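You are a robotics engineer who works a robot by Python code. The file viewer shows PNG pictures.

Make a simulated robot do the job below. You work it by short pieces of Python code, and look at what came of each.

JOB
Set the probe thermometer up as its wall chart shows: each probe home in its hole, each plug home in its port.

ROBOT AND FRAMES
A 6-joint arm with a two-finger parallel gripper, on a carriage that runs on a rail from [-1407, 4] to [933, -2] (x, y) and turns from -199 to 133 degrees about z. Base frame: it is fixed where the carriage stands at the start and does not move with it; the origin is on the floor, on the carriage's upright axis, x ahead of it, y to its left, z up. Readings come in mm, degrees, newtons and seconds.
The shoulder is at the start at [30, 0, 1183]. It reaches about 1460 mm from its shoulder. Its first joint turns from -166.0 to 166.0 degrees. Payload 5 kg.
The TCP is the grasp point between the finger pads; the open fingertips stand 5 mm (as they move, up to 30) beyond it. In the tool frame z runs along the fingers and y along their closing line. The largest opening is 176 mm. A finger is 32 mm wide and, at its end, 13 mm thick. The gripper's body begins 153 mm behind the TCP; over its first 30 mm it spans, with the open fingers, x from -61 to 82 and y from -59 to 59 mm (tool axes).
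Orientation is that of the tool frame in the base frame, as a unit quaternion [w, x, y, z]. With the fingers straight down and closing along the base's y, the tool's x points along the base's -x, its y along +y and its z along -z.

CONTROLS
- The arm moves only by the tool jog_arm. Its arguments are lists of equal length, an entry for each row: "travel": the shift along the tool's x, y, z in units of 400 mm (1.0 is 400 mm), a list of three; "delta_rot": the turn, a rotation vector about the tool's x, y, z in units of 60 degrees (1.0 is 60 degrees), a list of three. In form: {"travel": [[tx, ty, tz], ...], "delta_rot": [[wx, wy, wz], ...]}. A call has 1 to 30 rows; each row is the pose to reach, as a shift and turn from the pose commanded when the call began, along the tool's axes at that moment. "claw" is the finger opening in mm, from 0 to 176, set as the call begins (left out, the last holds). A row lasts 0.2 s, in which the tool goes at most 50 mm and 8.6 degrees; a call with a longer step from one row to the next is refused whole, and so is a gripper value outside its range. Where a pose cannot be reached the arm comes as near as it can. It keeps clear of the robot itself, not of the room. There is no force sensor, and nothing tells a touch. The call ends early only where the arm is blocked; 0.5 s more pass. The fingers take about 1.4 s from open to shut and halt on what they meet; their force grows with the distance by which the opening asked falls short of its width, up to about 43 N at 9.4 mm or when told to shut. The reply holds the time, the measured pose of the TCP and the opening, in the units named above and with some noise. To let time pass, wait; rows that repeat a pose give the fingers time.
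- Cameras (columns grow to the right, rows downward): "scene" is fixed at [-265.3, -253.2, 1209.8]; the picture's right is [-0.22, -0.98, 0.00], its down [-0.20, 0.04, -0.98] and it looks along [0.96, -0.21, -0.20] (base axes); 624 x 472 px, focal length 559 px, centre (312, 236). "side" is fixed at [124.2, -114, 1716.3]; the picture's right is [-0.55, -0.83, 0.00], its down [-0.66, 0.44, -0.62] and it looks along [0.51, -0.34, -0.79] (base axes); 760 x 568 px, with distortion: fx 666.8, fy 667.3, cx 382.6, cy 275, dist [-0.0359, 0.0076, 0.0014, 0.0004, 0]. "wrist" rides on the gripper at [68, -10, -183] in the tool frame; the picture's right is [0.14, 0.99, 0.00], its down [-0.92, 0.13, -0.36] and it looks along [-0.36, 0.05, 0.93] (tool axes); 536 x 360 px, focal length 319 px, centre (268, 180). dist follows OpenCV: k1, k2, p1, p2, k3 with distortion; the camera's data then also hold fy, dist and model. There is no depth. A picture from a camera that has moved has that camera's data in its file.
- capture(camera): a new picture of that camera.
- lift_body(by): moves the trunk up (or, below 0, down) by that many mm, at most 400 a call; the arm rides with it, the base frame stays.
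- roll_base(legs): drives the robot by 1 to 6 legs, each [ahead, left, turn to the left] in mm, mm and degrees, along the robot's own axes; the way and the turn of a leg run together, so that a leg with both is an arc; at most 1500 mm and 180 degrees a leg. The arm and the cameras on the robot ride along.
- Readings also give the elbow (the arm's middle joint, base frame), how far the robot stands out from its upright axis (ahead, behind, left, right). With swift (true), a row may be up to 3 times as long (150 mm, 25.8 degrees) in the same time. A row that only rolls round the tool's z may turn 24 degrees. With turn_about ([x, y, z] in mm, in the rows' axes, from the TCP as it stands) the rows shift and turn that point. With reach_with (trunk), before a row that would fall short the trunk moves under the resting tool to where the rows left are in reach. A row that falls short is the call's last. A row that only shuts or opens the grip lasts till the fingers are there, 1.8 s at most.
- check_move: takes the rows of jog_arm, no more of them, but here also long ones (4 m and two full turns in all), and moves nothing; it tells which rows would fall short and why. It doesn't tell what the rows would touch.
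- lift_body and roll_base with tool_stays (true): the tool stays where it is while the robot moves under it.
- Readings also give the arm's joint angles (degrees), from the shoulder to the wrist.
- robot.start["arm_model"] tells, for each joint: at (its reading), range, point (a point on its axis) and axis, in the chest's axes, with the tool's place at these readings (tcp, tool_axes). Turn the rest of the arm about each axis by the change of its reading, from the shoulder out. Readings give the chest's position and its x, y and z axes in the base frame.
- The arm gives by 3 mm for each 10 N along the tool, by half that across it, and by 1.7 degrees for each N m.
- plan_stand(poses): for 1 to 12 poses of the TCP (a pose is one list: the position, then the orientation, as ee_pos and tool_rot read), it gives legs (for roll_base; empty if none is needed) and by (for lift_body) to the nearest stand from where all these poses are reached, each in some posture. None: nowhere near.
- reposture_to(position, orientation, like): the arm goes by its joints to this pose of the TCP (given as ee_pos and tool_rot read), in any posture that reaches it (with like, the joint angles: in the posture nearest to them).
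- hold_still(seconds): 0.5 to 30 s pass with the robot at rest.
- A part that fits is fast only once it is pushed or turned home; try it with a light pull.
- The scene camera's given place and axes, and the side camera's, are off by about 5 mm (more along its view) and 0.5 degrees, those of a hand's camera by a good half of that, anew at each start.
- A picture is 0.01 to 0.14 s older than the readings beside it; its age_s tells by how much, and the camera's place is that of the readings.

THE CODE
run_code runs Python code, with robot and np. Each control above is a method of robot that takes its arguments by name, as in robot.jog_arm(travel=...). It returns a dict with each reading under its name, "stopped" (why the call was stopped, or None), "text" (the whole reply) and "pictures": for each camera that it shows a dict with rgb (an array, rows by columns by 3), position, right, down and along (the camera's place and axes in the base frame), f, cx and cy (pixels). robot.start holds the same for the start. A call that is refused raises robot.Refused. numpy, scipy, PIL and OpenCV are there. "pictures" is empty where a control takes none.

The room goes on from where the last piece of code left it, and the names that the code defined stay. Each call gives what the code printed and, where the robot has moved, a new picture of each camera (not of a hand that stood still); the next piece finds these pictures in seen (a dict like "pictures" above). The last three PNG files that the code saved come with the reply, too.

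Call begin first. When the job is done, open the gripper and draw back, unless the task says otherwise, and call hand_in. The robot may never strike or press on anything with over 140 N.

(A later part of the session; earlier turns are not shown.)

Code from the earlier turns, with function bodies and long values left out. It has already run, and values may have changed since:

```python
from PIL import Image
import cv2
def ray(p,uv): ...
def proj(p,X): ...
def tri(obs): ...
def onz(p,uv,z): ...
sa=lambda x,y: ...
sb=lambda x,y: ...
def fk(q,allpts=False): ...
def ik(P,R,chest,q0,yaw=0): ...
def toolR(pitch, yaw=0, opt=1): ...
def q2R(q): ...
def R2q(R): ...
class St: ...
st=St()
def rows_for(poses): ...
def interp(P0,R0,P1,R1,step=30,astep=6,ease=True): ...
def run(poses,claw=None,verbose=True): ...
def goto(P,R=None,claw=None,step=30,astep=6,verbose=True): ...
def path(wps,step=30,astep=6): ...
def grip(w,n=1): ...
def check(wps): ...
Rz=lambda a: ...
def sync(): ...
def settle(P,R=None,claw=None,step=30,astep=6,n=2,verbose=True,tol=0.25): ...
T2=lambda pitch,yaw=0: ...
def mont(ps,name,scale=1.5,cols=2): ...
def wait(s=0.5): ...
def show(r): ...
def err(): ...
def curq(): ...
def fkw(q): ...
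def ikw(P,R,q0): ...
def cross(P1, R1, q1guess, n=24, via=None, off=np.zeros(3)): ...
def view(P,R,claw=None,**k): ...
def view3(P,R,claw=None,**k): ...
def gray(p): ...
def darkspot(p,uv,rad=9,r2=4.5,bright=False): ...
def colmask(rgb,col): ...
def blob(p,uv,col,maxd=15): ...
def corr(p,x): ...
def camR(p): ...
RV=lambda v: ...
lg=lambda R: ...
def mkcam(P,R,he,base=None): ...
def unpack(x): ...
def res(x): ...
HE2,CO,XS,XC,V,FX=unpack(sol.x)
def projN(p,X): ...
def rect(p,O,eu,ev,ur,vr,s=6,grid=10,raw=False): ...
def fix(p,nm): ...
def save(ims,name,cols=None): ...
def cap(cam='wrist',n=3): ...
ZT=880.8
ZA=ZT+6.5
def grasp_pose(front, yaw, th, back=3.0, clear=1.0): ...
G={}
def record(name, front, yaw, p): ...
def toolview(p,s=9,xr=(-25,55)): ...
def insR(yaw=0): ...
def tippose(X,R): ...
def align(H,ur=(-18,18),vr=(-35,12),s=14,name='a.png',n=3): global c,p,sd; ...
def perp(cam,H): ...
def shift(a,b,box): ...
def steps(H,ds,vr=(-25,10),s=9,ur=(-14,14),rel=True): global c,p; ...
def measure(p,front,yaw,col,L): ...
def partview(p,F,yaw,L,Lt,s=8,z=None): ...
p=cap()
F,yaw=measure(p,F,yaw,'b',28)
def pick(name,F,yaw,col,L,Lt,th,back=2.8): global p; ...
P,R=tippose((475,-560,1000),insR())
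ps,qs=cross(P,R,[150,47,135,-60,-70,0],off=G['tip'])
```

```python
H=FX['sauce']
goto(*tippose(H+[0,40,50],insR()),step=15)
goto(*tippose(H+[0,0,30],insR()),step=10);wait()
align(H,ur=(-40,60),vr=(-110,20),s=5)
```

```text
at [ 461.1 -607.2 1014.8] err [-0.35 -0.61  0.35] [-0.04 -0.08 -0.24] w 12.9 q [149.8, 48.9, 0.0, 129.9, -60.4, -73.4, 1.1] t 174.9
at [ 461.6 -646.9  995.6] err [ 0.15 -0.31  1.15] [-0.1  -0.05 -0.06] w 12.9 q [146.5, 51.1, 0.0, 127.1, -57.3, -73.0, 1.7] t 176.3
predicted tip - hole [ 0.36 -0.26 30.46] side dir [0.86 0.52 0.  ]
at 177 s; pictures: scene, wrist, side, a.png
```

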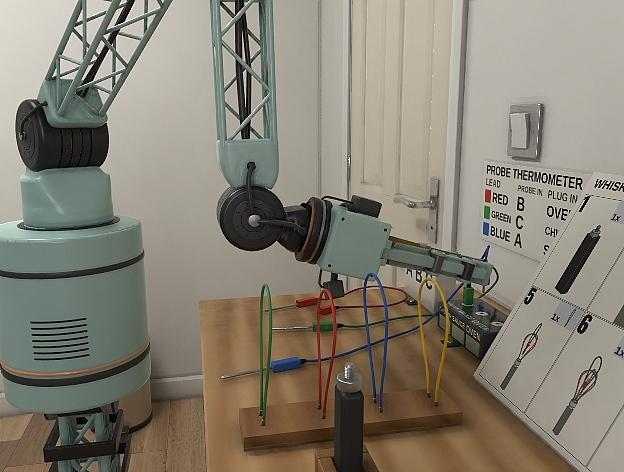

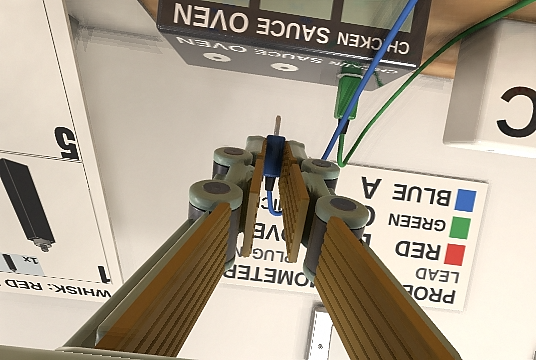

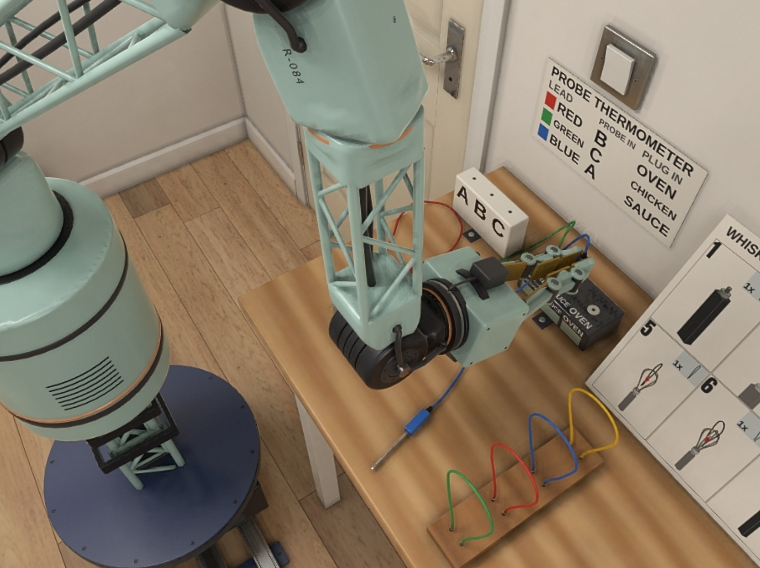

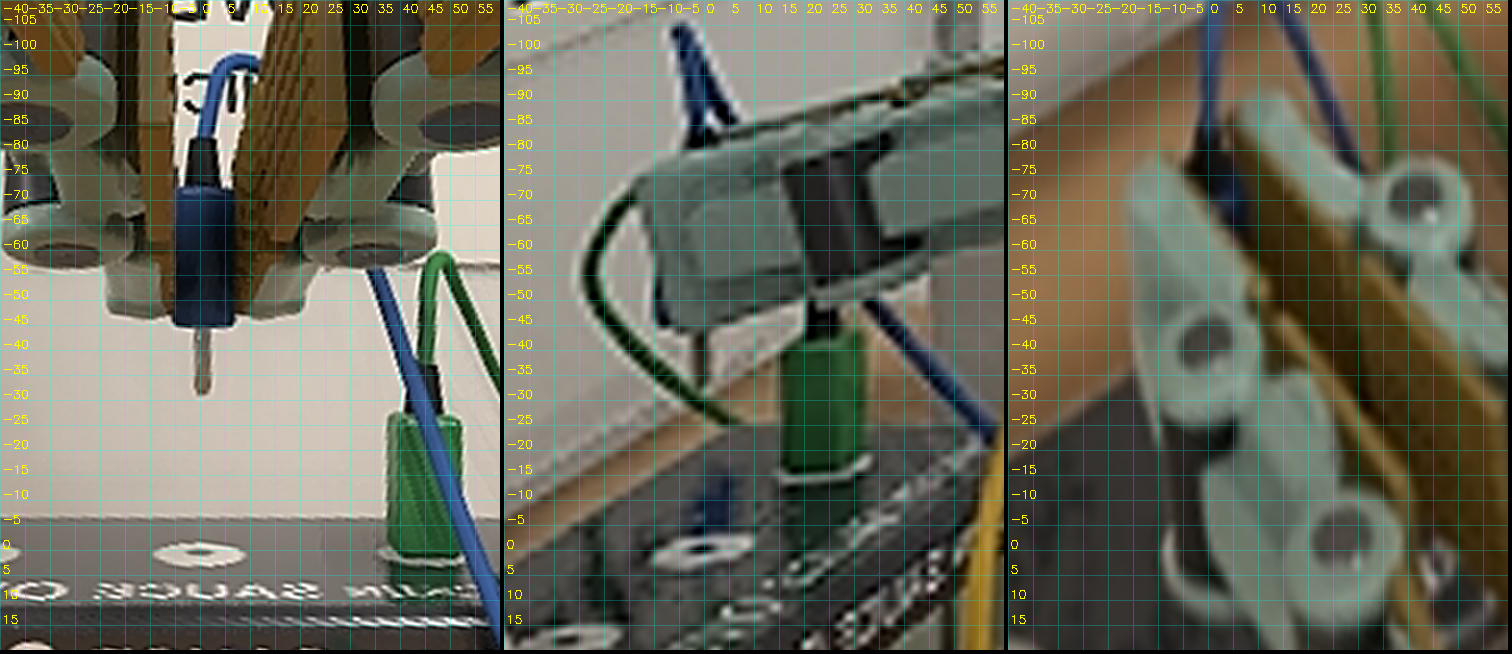

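```python
goto(st.P+[0,0,-26],step=6);wait()
align(H,n=4)
```

```text
at [ 460.8 -647.   968.7] err [-0.65 -0.41  0.25] [ 0.07 -0.1  -0.13] w 12.9 q [146.5, 53.8, 0.0, 126.3, -56.8, -74.0, 0.0] t 178.2
predicted tip - hole [-0.2  -0.28  3.66] side dir [0.86 0.52 0.  ]
at 179 s; pictures: scene, wrist, side, a.png
```

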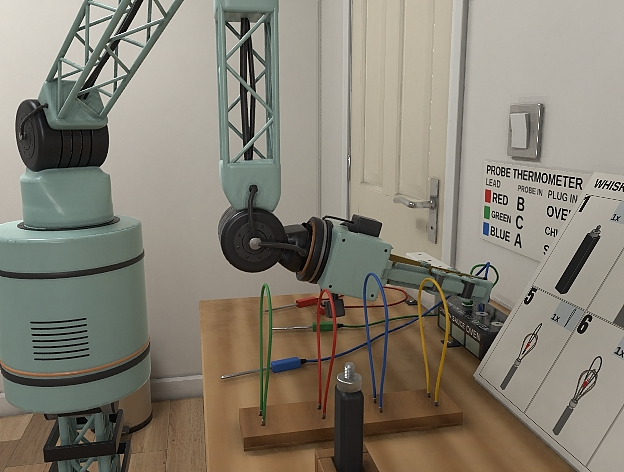

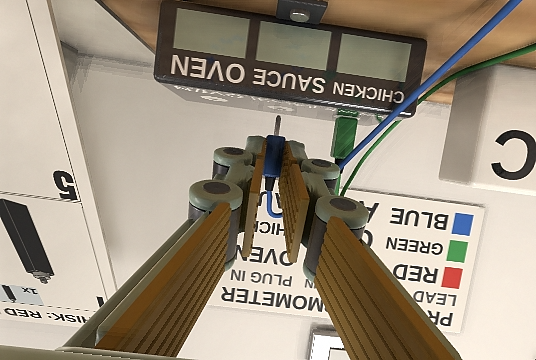

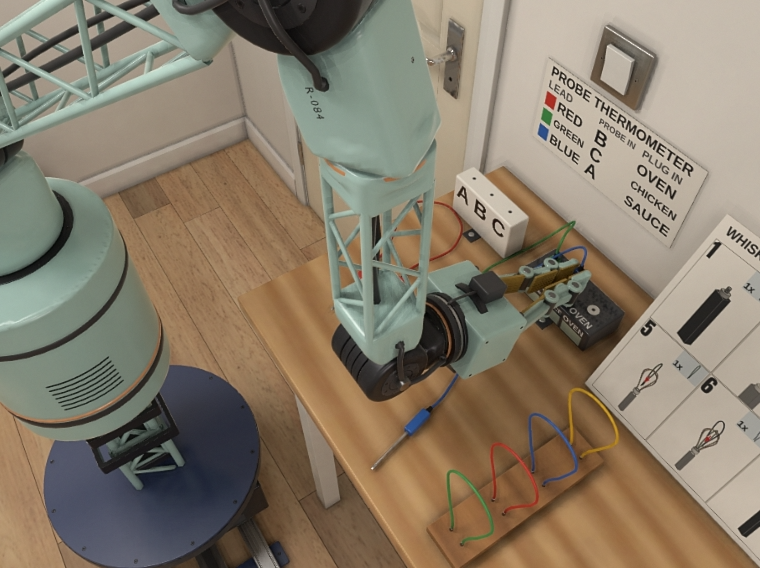

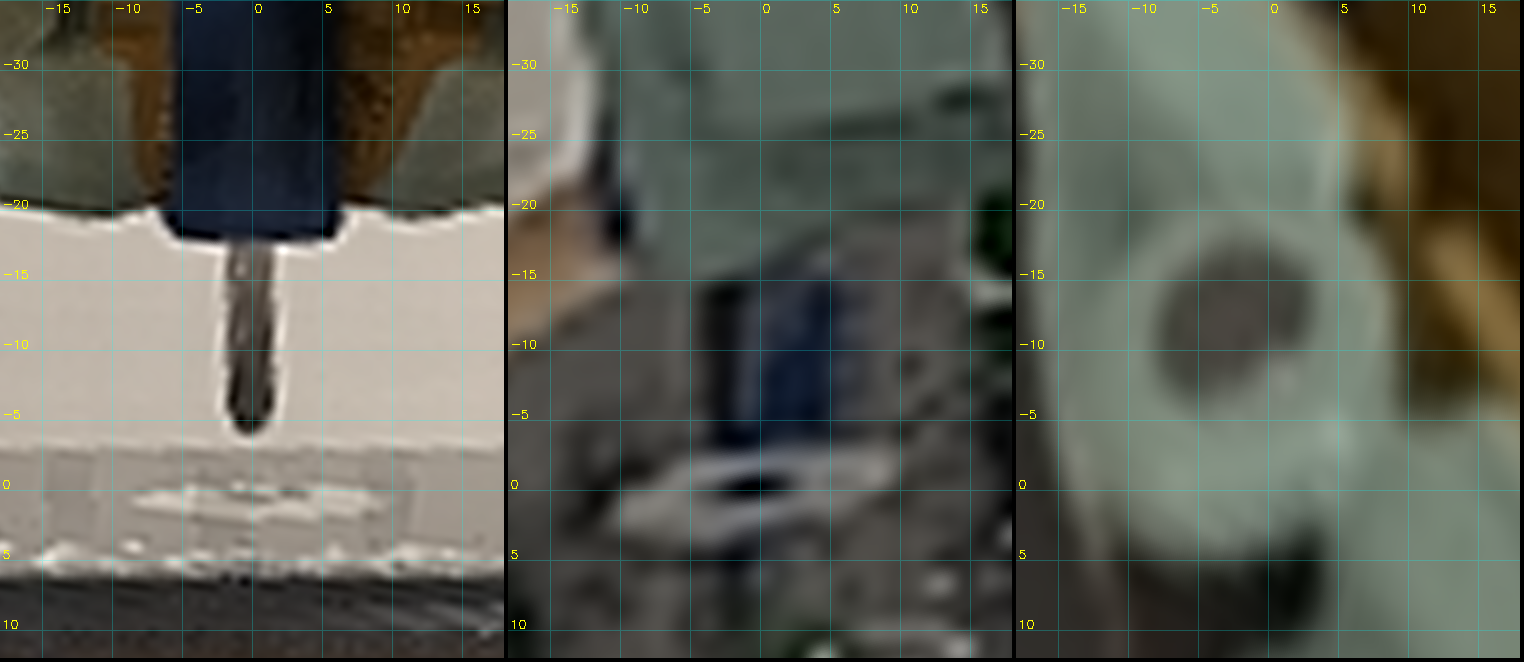

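```python
goto(st.P+[0.5,1.4,-1.8],step=4);wait()
align(H,n=4)
```

```text
at [ 461.7 -645.2  967. ] err [-0.25 -0.01  0.35] [-0.04 -0.08 -0.24] w 12.9 q [146.6, 53.9, 0.0, 126.4, -56.9, -74.2, -0.2] t 179.2
predicted tip - hole [0.19 1.31 2.26] side dir [0.86 0.52 0.  ]
at 180 s; pictures: scene, wrist, side, a.png
```

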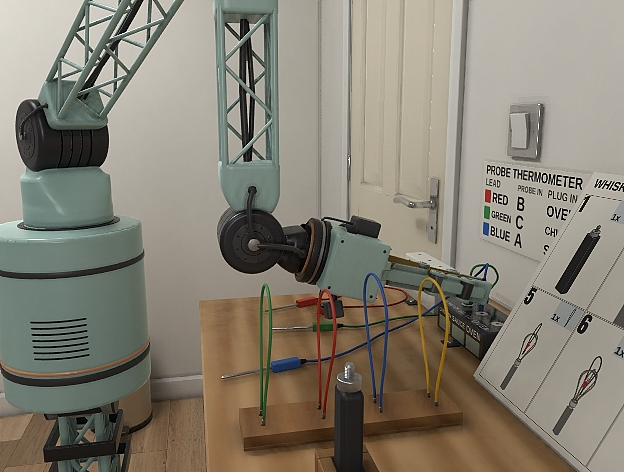

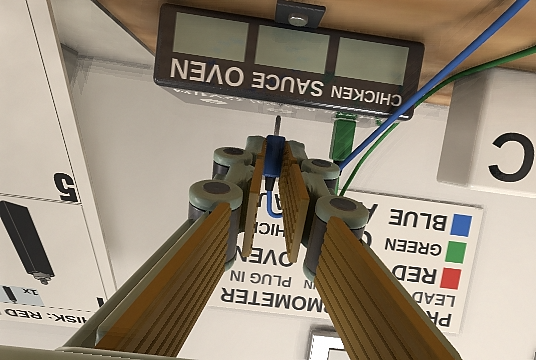

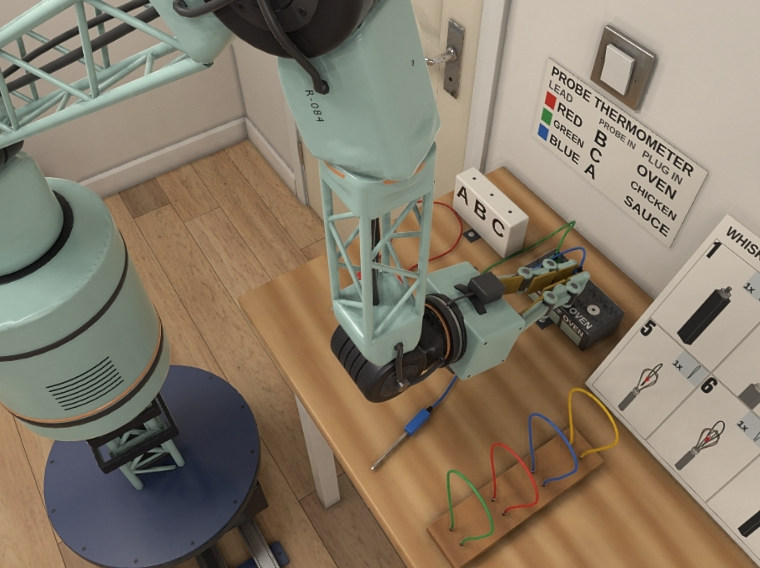

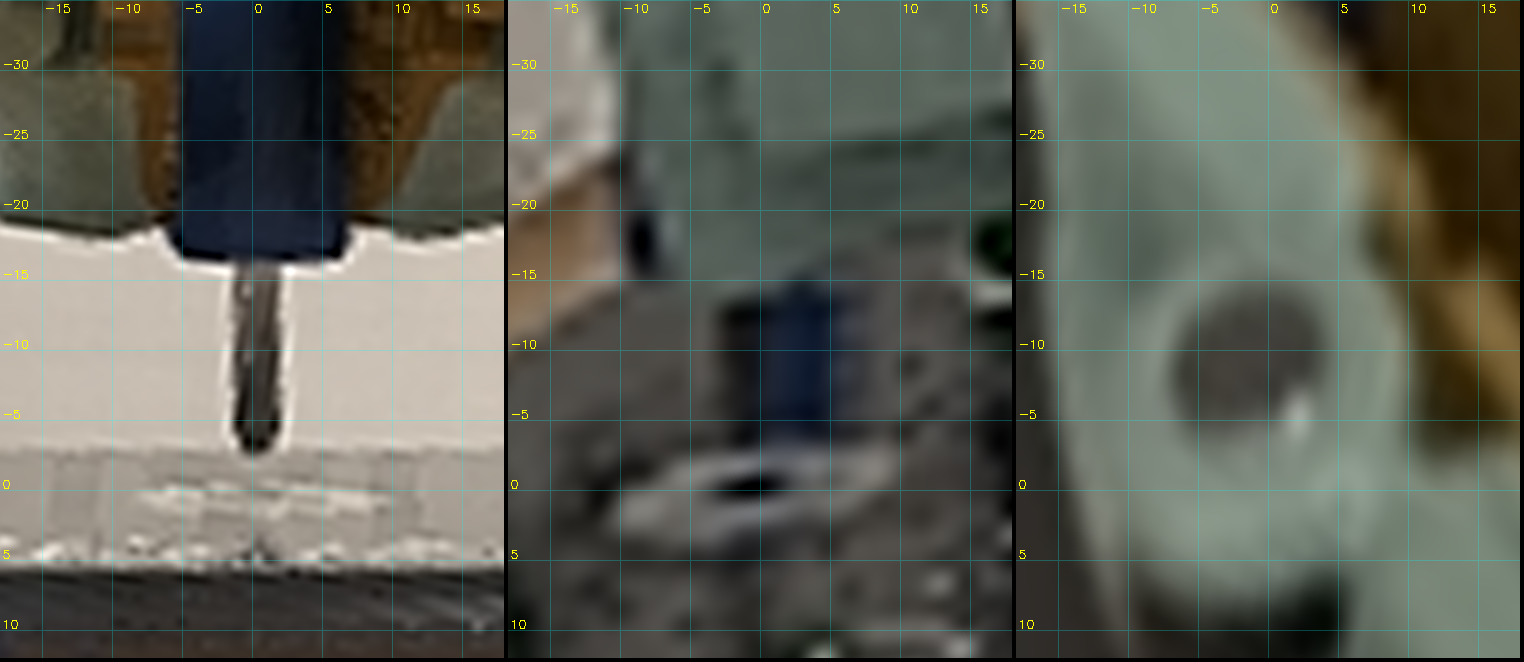

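```python
steps(H,[np.array([0.3,0.2,-2]),-2,-2,-2],s=12)
```

```text
cmd -2.0 true -1.06  side -1.08 read [-0.85 -1.21  0.55] [-0.06 -0.1  -0.13] 12.9
cmd -4.0 true -3.21  side -1.15 read [-0.45  0.39 -0.55] [-0.06 -0.1  -0.13] 12.9
cmd -6.0 true -5.02  side -0.67 read [-1.85 -0.41  1.35] [-0.28  0.03 -0.23] 12.9
cmd -8.0 true -6.47  side -0.88 read [-2.15 -1.31  1.35] [-0.4   0.02 -0.11] 12.9
at 184 s; pictures: scene, wrist, side, a.png
```

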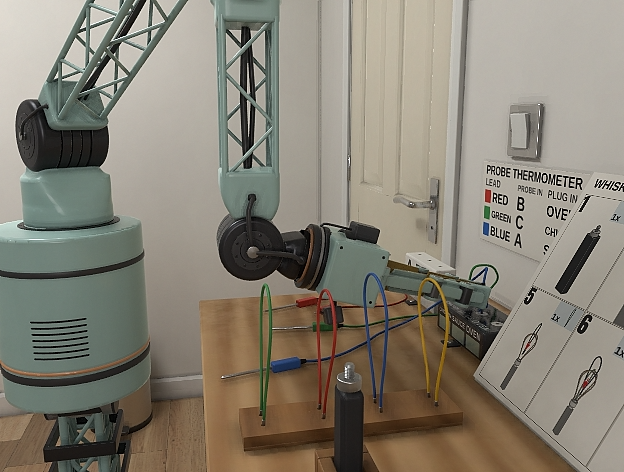

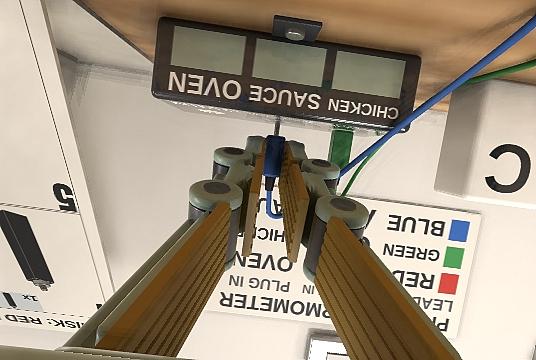

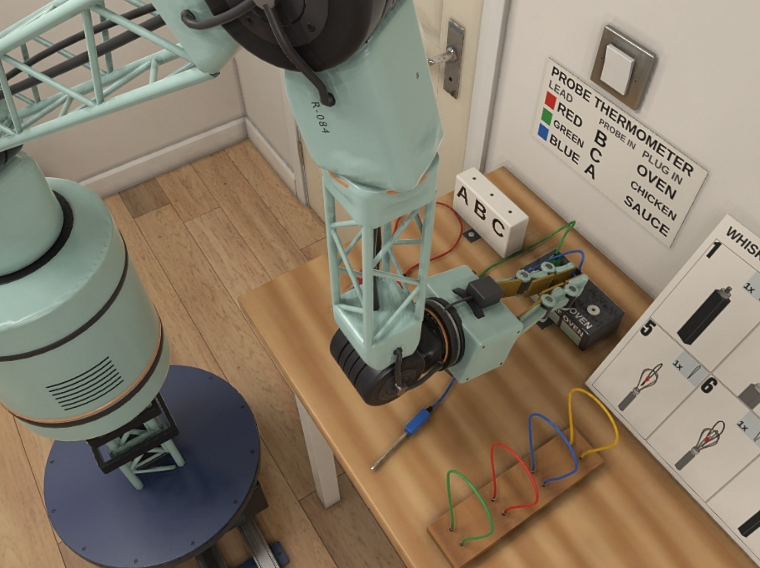

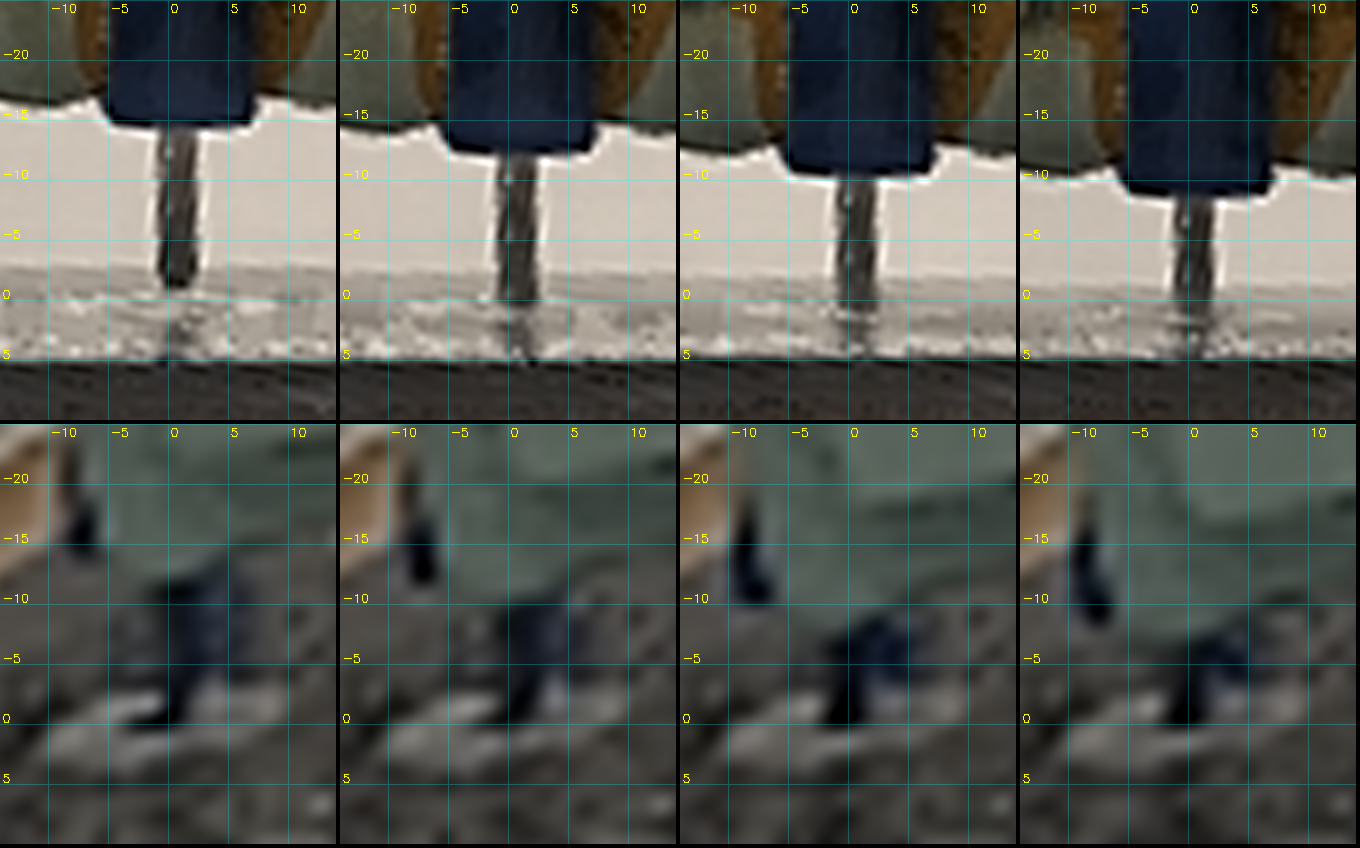

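```python
steps(H,[-4,-4,-3,-2,-1.2,-1],s=10)
```

```text
cmd -4.0 true -3.43  side -0.15 read [-1.55 -0.11  1.55] [-0.4   0.02 -0.11] 12.9
cmd -8.0 true -5.65  side -0.43 read [-1.65  0.39  3.65] [-0.62  0.15 -0.21] 12.9
cmd -11.0 true -9.04  side -0.35 read [-1.35 -0.01  2.95] [-0.57 -0.03 -0.18] 12.9
cmd -13.0 true -9.57  side -0.36 read [-1.45 -0.01  4.35] [-0.67 -0.03 -0.18] 12.9
cmd -14.2 true -9.68  side -0.44 read [-1.45  0.09  5.55] [-0.85  0.02 -0.11] 12.9
cmd -15.2 true -9.70  side -0.52 read [-1.45  0.09  6.45] [-1.03  0.06 -0.05] 12.9
at 190 s; pictures: scene, wrist, side, a.png
```

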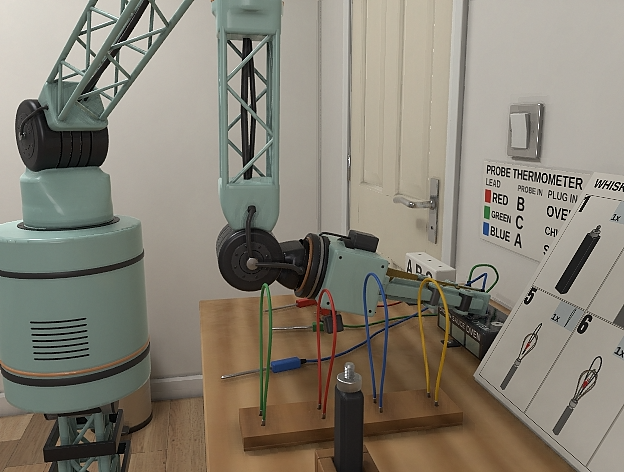

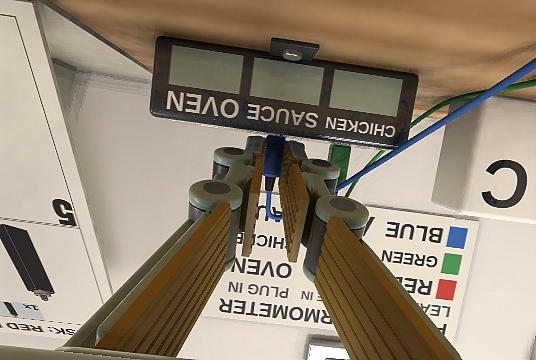

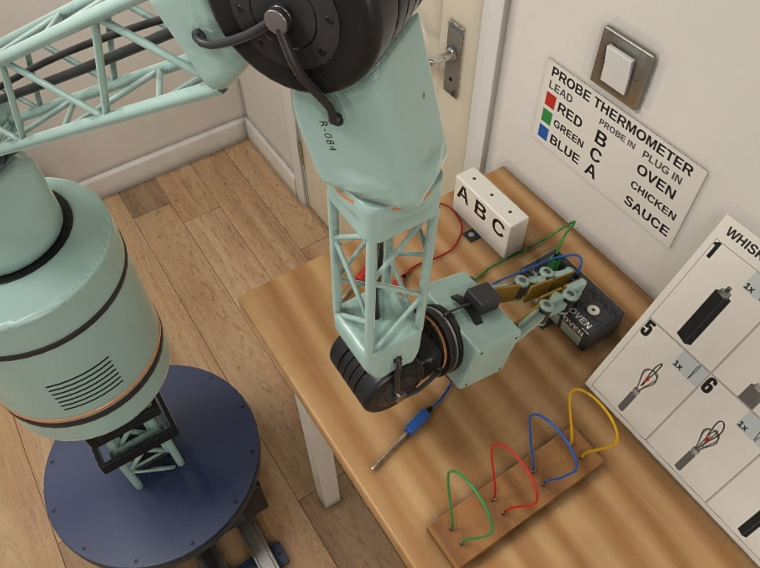

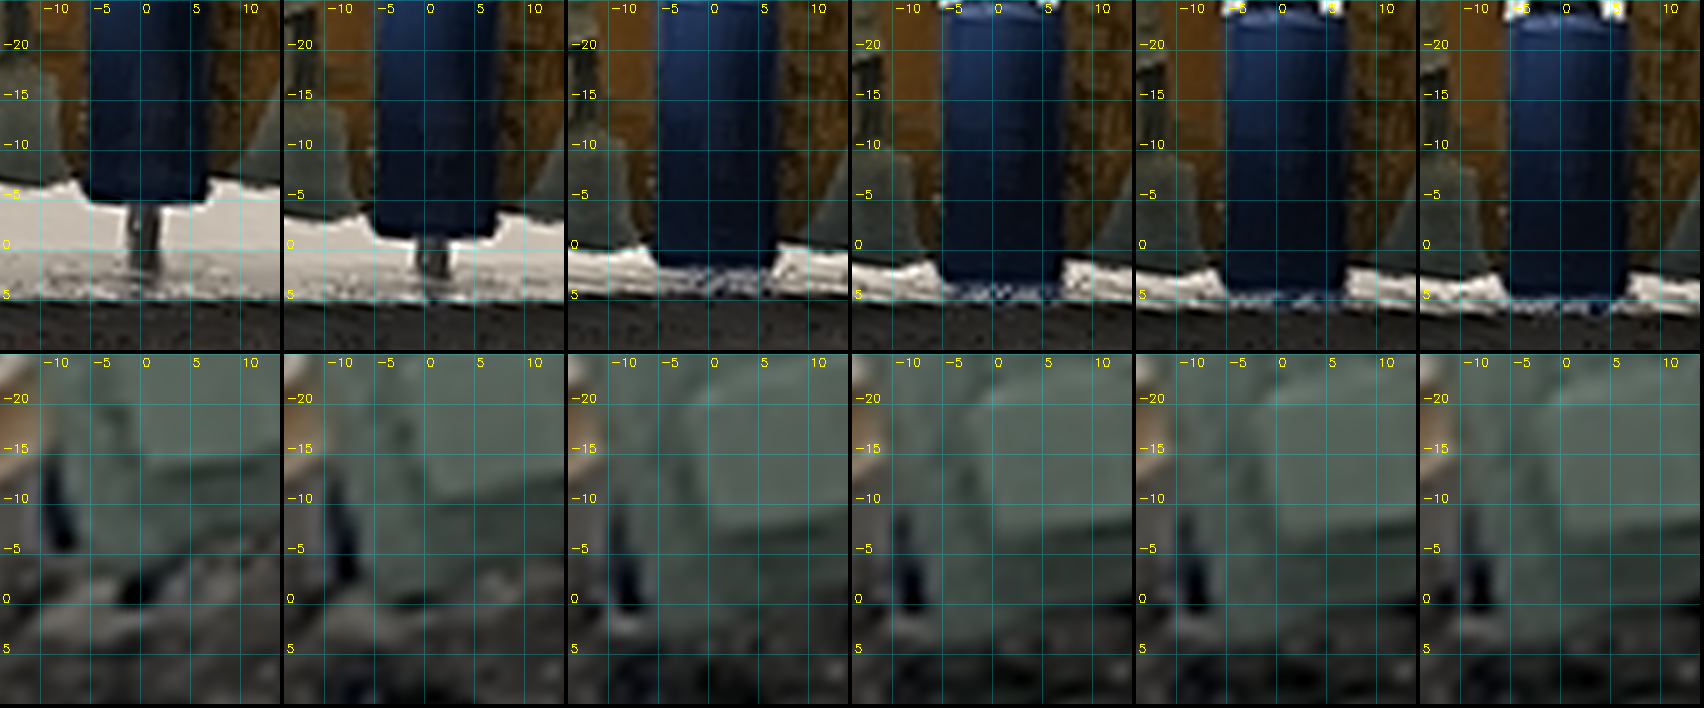

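```python
steps(H,[6.1,1.0,-5,3.8],s=10)
grip(24);wait()
goto(st.P-st.R[:,2]*45+[0,0,3],step=8);wait()
p=cap();c=cap('scene')
save([rect(p,H,(1,0,0),(0,0,-1),(-18,60),(-45,12),s=11,grid=5),rect(c,H,(0,1,0),(0,0,-1),(-18,40),(-55,12),s=10,grid=5)],'b.png')
```

```text
cmd 6.1 true 0.60  side 0.36 read [-1.45 -0.31  0.75] [-0.06 -0.1  -0.13] 12.9
cmd 7.1 true 0.85  side 0.50 read [-1.45 -0.51 -0.15] [ 0.12 -0.05 -0.06] 12.9
cmd 2.1 true 0.32  side 0.15 read [-1.45 -0.11  4.55] [-0.46 -0.05 -0.06] 12.9
cmd 5.9 true 0.62  side 0.35 read [-1.45 -0.41  0.95] [ 0.12 -0.05 -0.06] 12.9
at [ 460.8 -645.4  950.3] err [-1.45 -0.41  0.95] [ 0.12 -0.05 -0.06] w 24.1 q [146.6, 55.6, 0.0, 126.0, -56.6, -74.9, -1.3] t 195.2
at [ 462.  -601.2  965.3] err [-0.25  0.54  0.53] [ 0.07 -0.1  -0.13] w 23.4 q [150.3, 53.9, 0.0, 129.4, -59.7, -75.6, -2.9] t 197.4
at 198 s; pictures: scene, wrist, side, a.png, b.png
```

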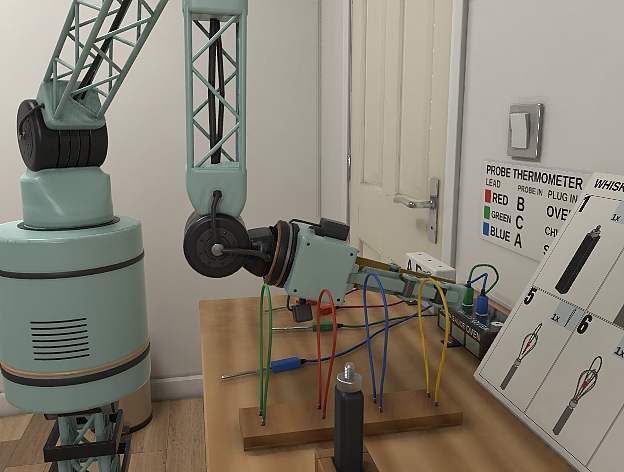

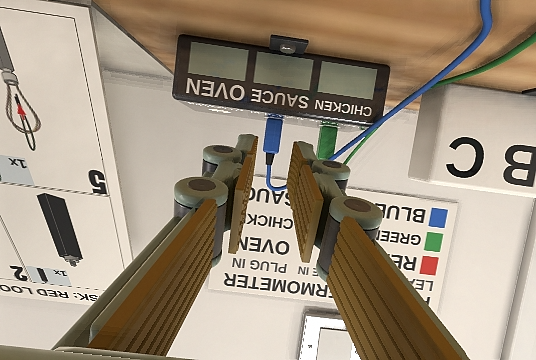

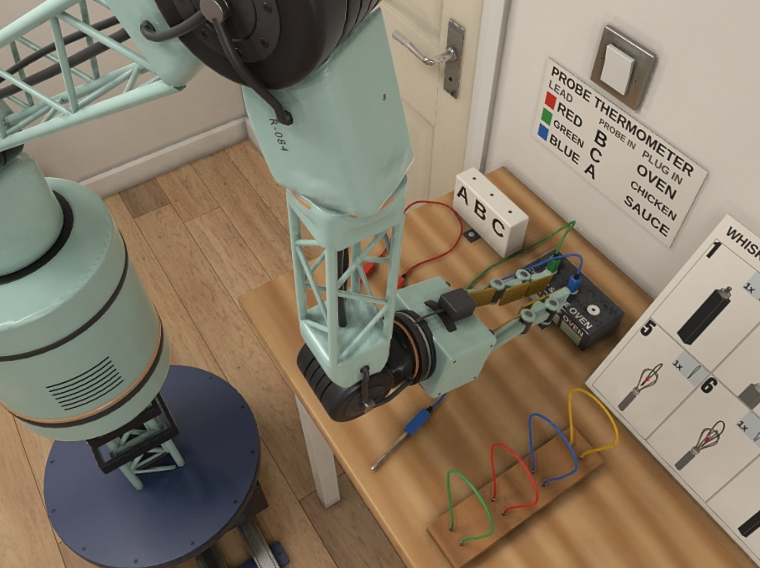

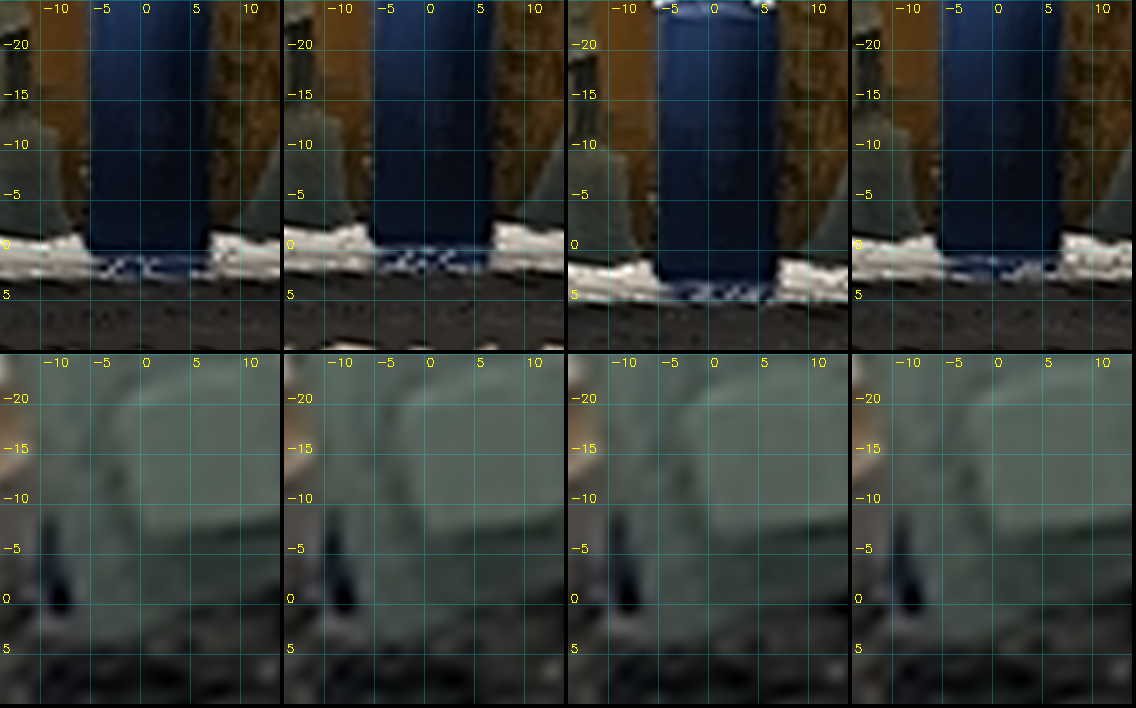

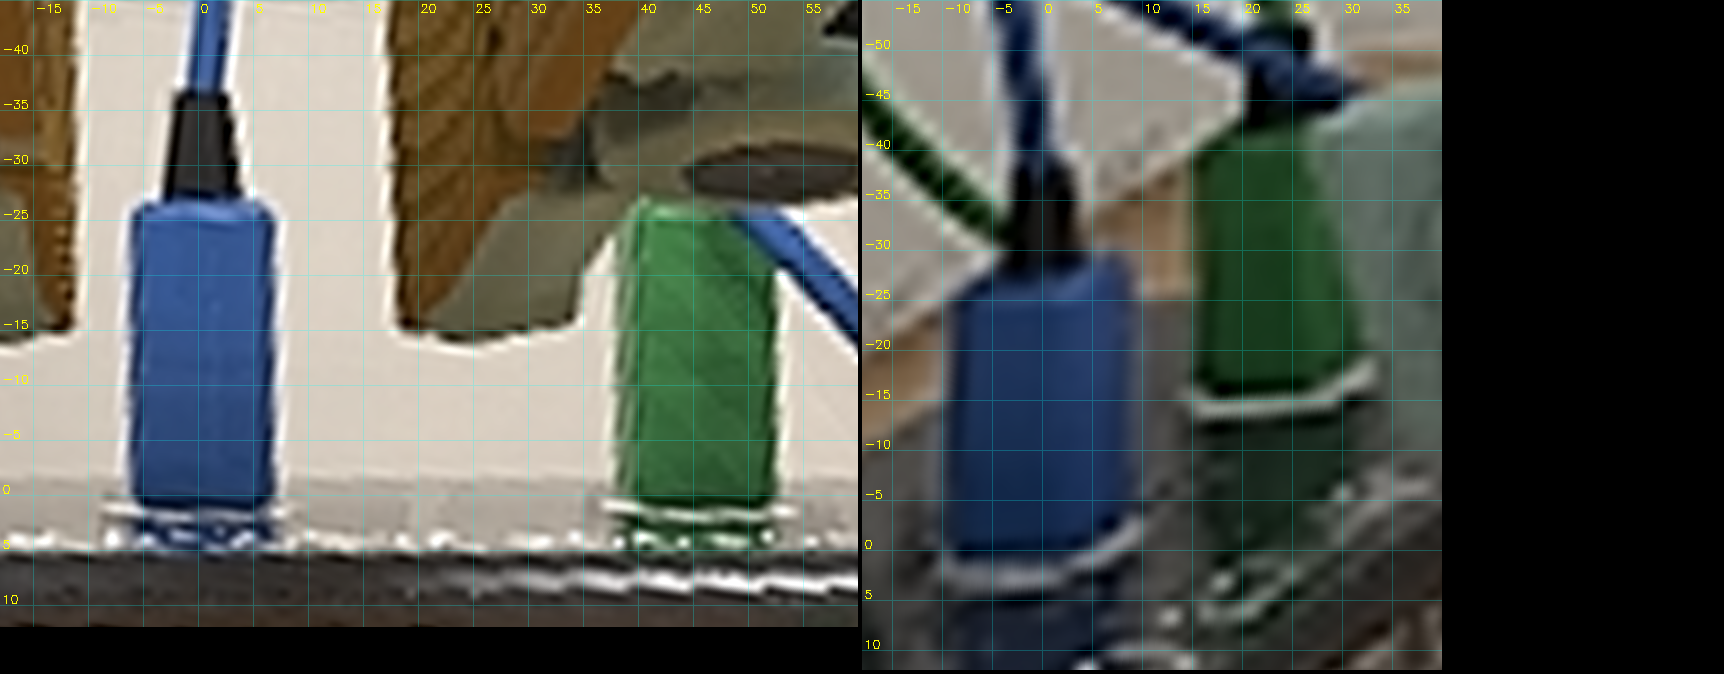

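```python
goto(st.P-st.R[:,2]*30+[0,0,10],step=15,verbose=False)
goto(st.P+[0,0,70],step=20,verbose=False)
ps,qs=cross((560,-500,1080),T2(-10,0),[130,30,110,-10,50,-35]);print(qs[[0,8,16,-1]]);check(ps)
run(ps,claw=120);wait();p=cap()
save([rect(p,(0,0,ZT+5),(1,0,0),(0,-1,0),(380,770),(290,720),s=2.5,grid=20)],'a.png')
```

```text
[[151.81  42.01 134.05 -61.68 -67.76   1.06]
 [138.31  25.96 136.63 -42.92 -27.2   -9.82]
 [126.46  22.18 127.12 -24.16  13.36 -20.7 ]
 [125.35  27.88 111.67  -7.74  48.85 -30.22]]
every row is in reach
at [ 560.2 -500.5 1082. ] err [ 0.2 -0.5  2. ] [-0.18  0.07  0.09] w 119.4 q [125.4, 27.8, 0.0, 111.4, -7.6, 48.9, -30.4] t 205.6
at 206 s; pictures: scene, wrist, side, a.png
```

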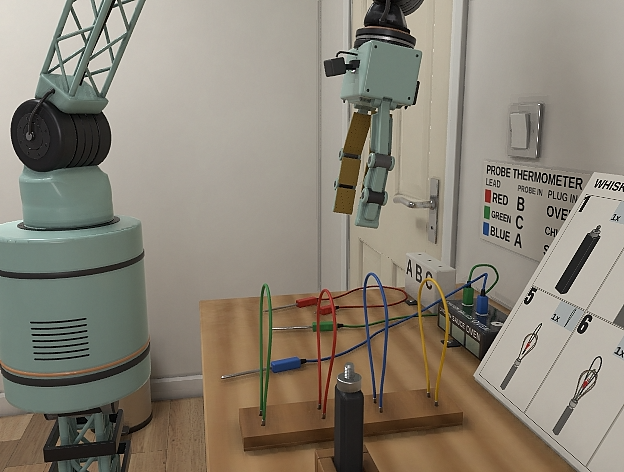

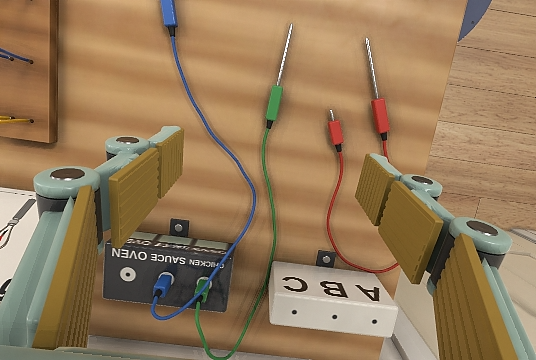

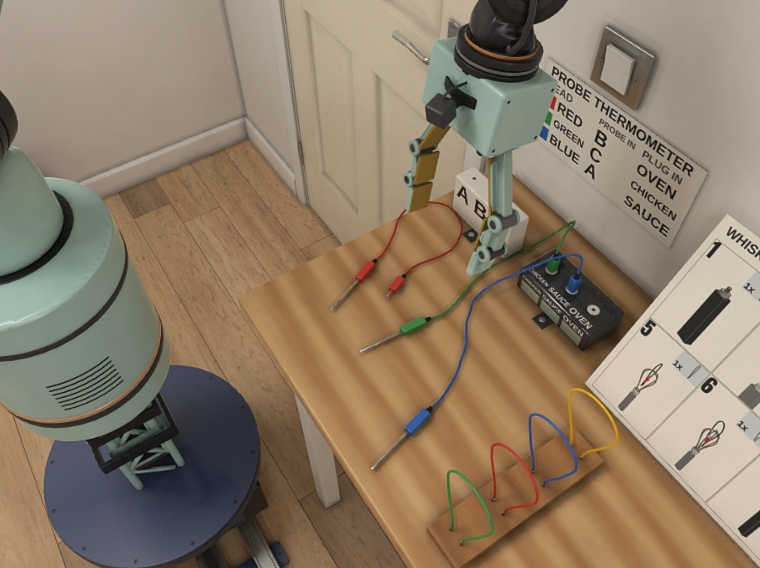

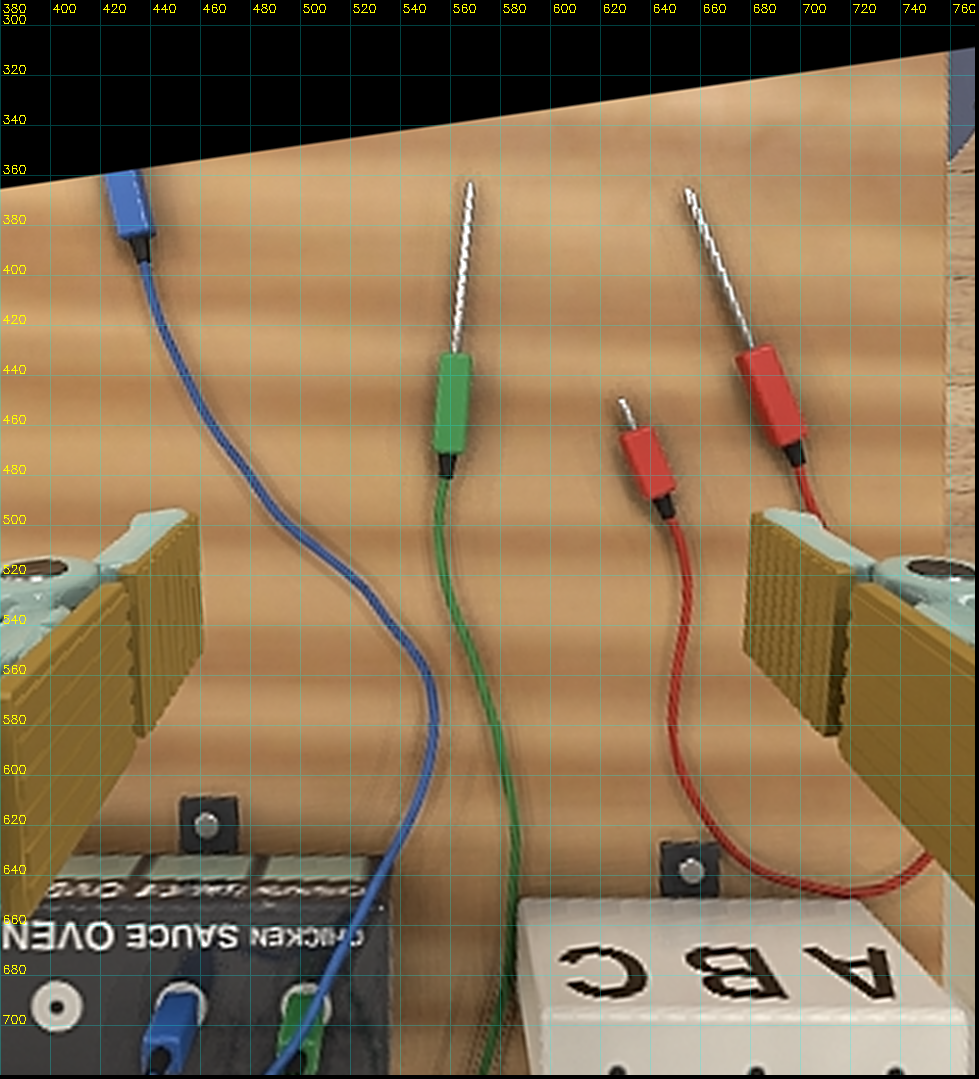

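```python
F,yaw=np.array([562,-432.]),-5.
P,R=grasp_pose(F,yaw,20,back=6)
goto(P+[0,0,90],R,claw=28);goto(P+[0,0,25],R,step=15);wait();p=cap()
F,yaw=measure(p,F,yaw,'g',40)
save([partview(p,F,yaw,40,70,7),partview(p,F,yaw,40,70,7,ZA)],'a.png')
```

```text
at [ 556.7 -463.7 1002.2] err [-2.69 -1.89  0.5 ] [ 0.38  0.04 -0.01] w 28.0 q [125.2, 35.5, 0.0, 111.5, -13.2, 51.4, -20.6] t 207.2
at [ 559.5 -463.2  938.1] err [ 0.11 -1.39  1.4 ] [0.48 0.11 0.08] w 28.7 q [125.0, 40.3, 0.0, 112.8, -14.5, 45.5, -18.4] t 208.7
front [ 561.81 -432.59  892.8 ] yaw -4.3 len 39.6 wid 12.5
at 209 s; pictures: scene, wrist, side, a.png
```

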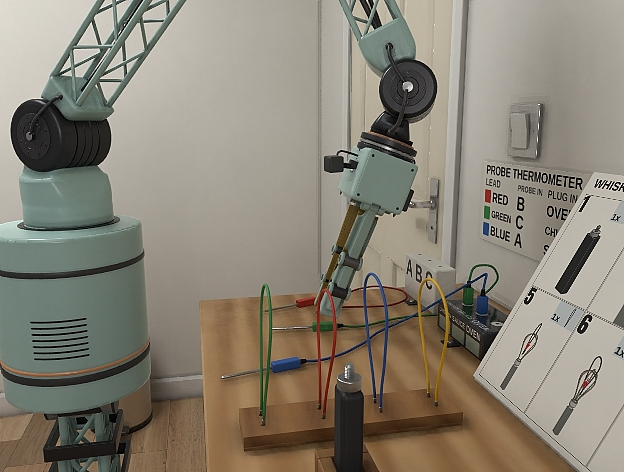

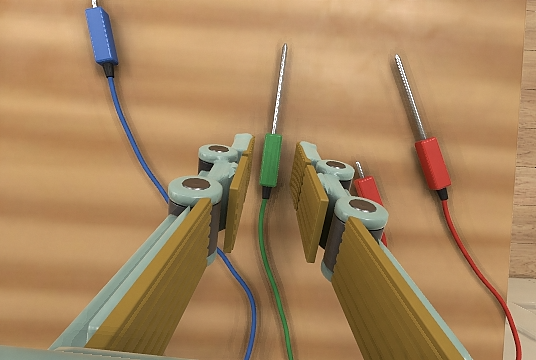

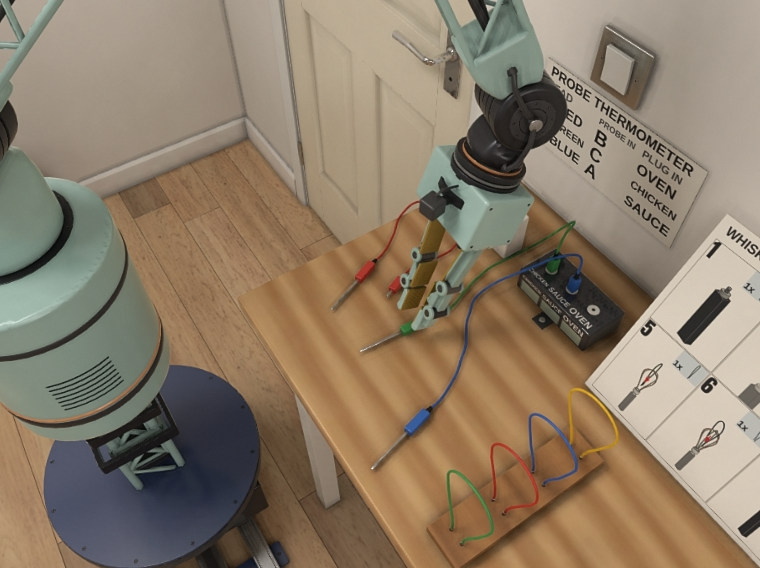

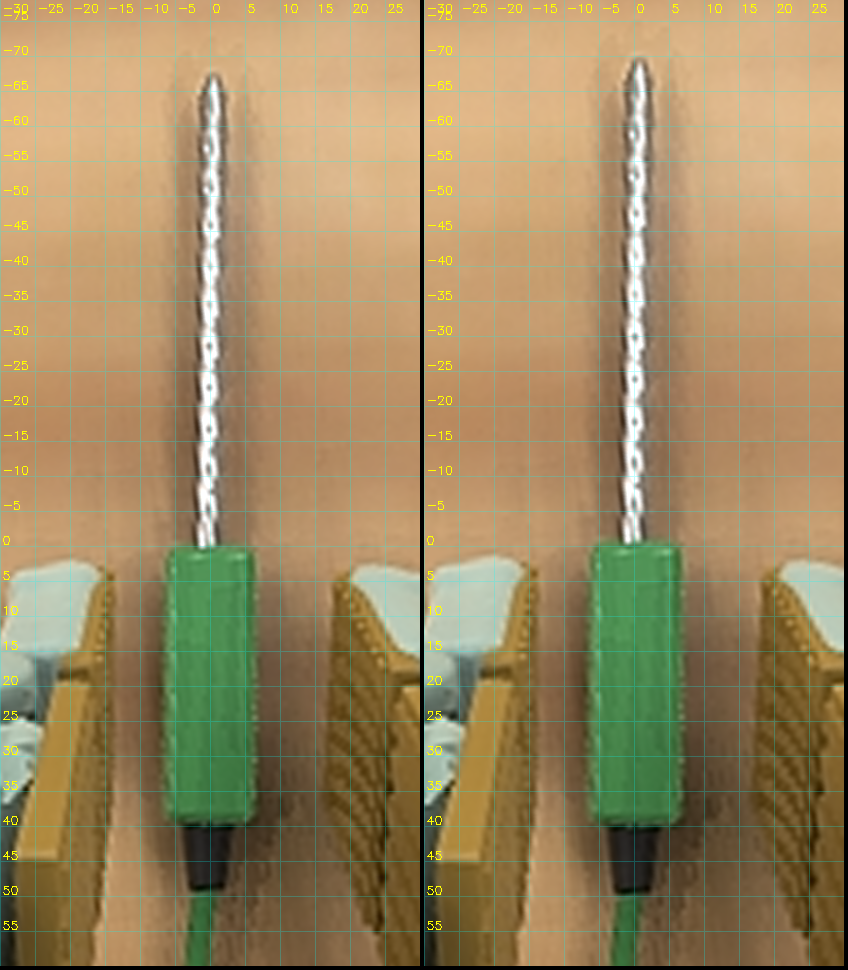

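```python
pick('gprobe',F,-4.8,'g',40,70,20,back=5)
```

```text
at [ 557.7 -461.4  912.1] err [-1.69  0.01  0.2 ] [ 0.3   0.13 -0.2 ] w 28.4 q [125.1, 42.1, 0.0, 113.2, -15.1, 43.2, -17.7] t 210.7
front [ 561.58 -432.87  892.8 ] yaw -4.1 len 39.4 wid 12.5
at [ 557.7 -461.4  912.1] err [-1.69  0.01  0.2 ] [ 0.14  0.13 -0.2 ] w 12.8 q [125.1, 42.1, 0.0, 113.3, -15.1, 43.1, -17.7] t 212.0
{'front': array([18.42,  0.43, 33.52]), 'axis': array([ 0.94, -0.  ,  0.34]), 'name': 'gprobe', 'tip': array([30.33,  0.3 , 34.34]), 'L': 14}
at [ 558.6 -461.3  942.9] err [-0.79  0.11  1.  ] [ 0.14  0.13 -0.2 ] w 12.8 q [125.1, 39.8, 0.0, 113.0, -14.5, 45.6, -18.7] t 213.7
at 214 s; pictures: scene, wrist, side, a.png
```

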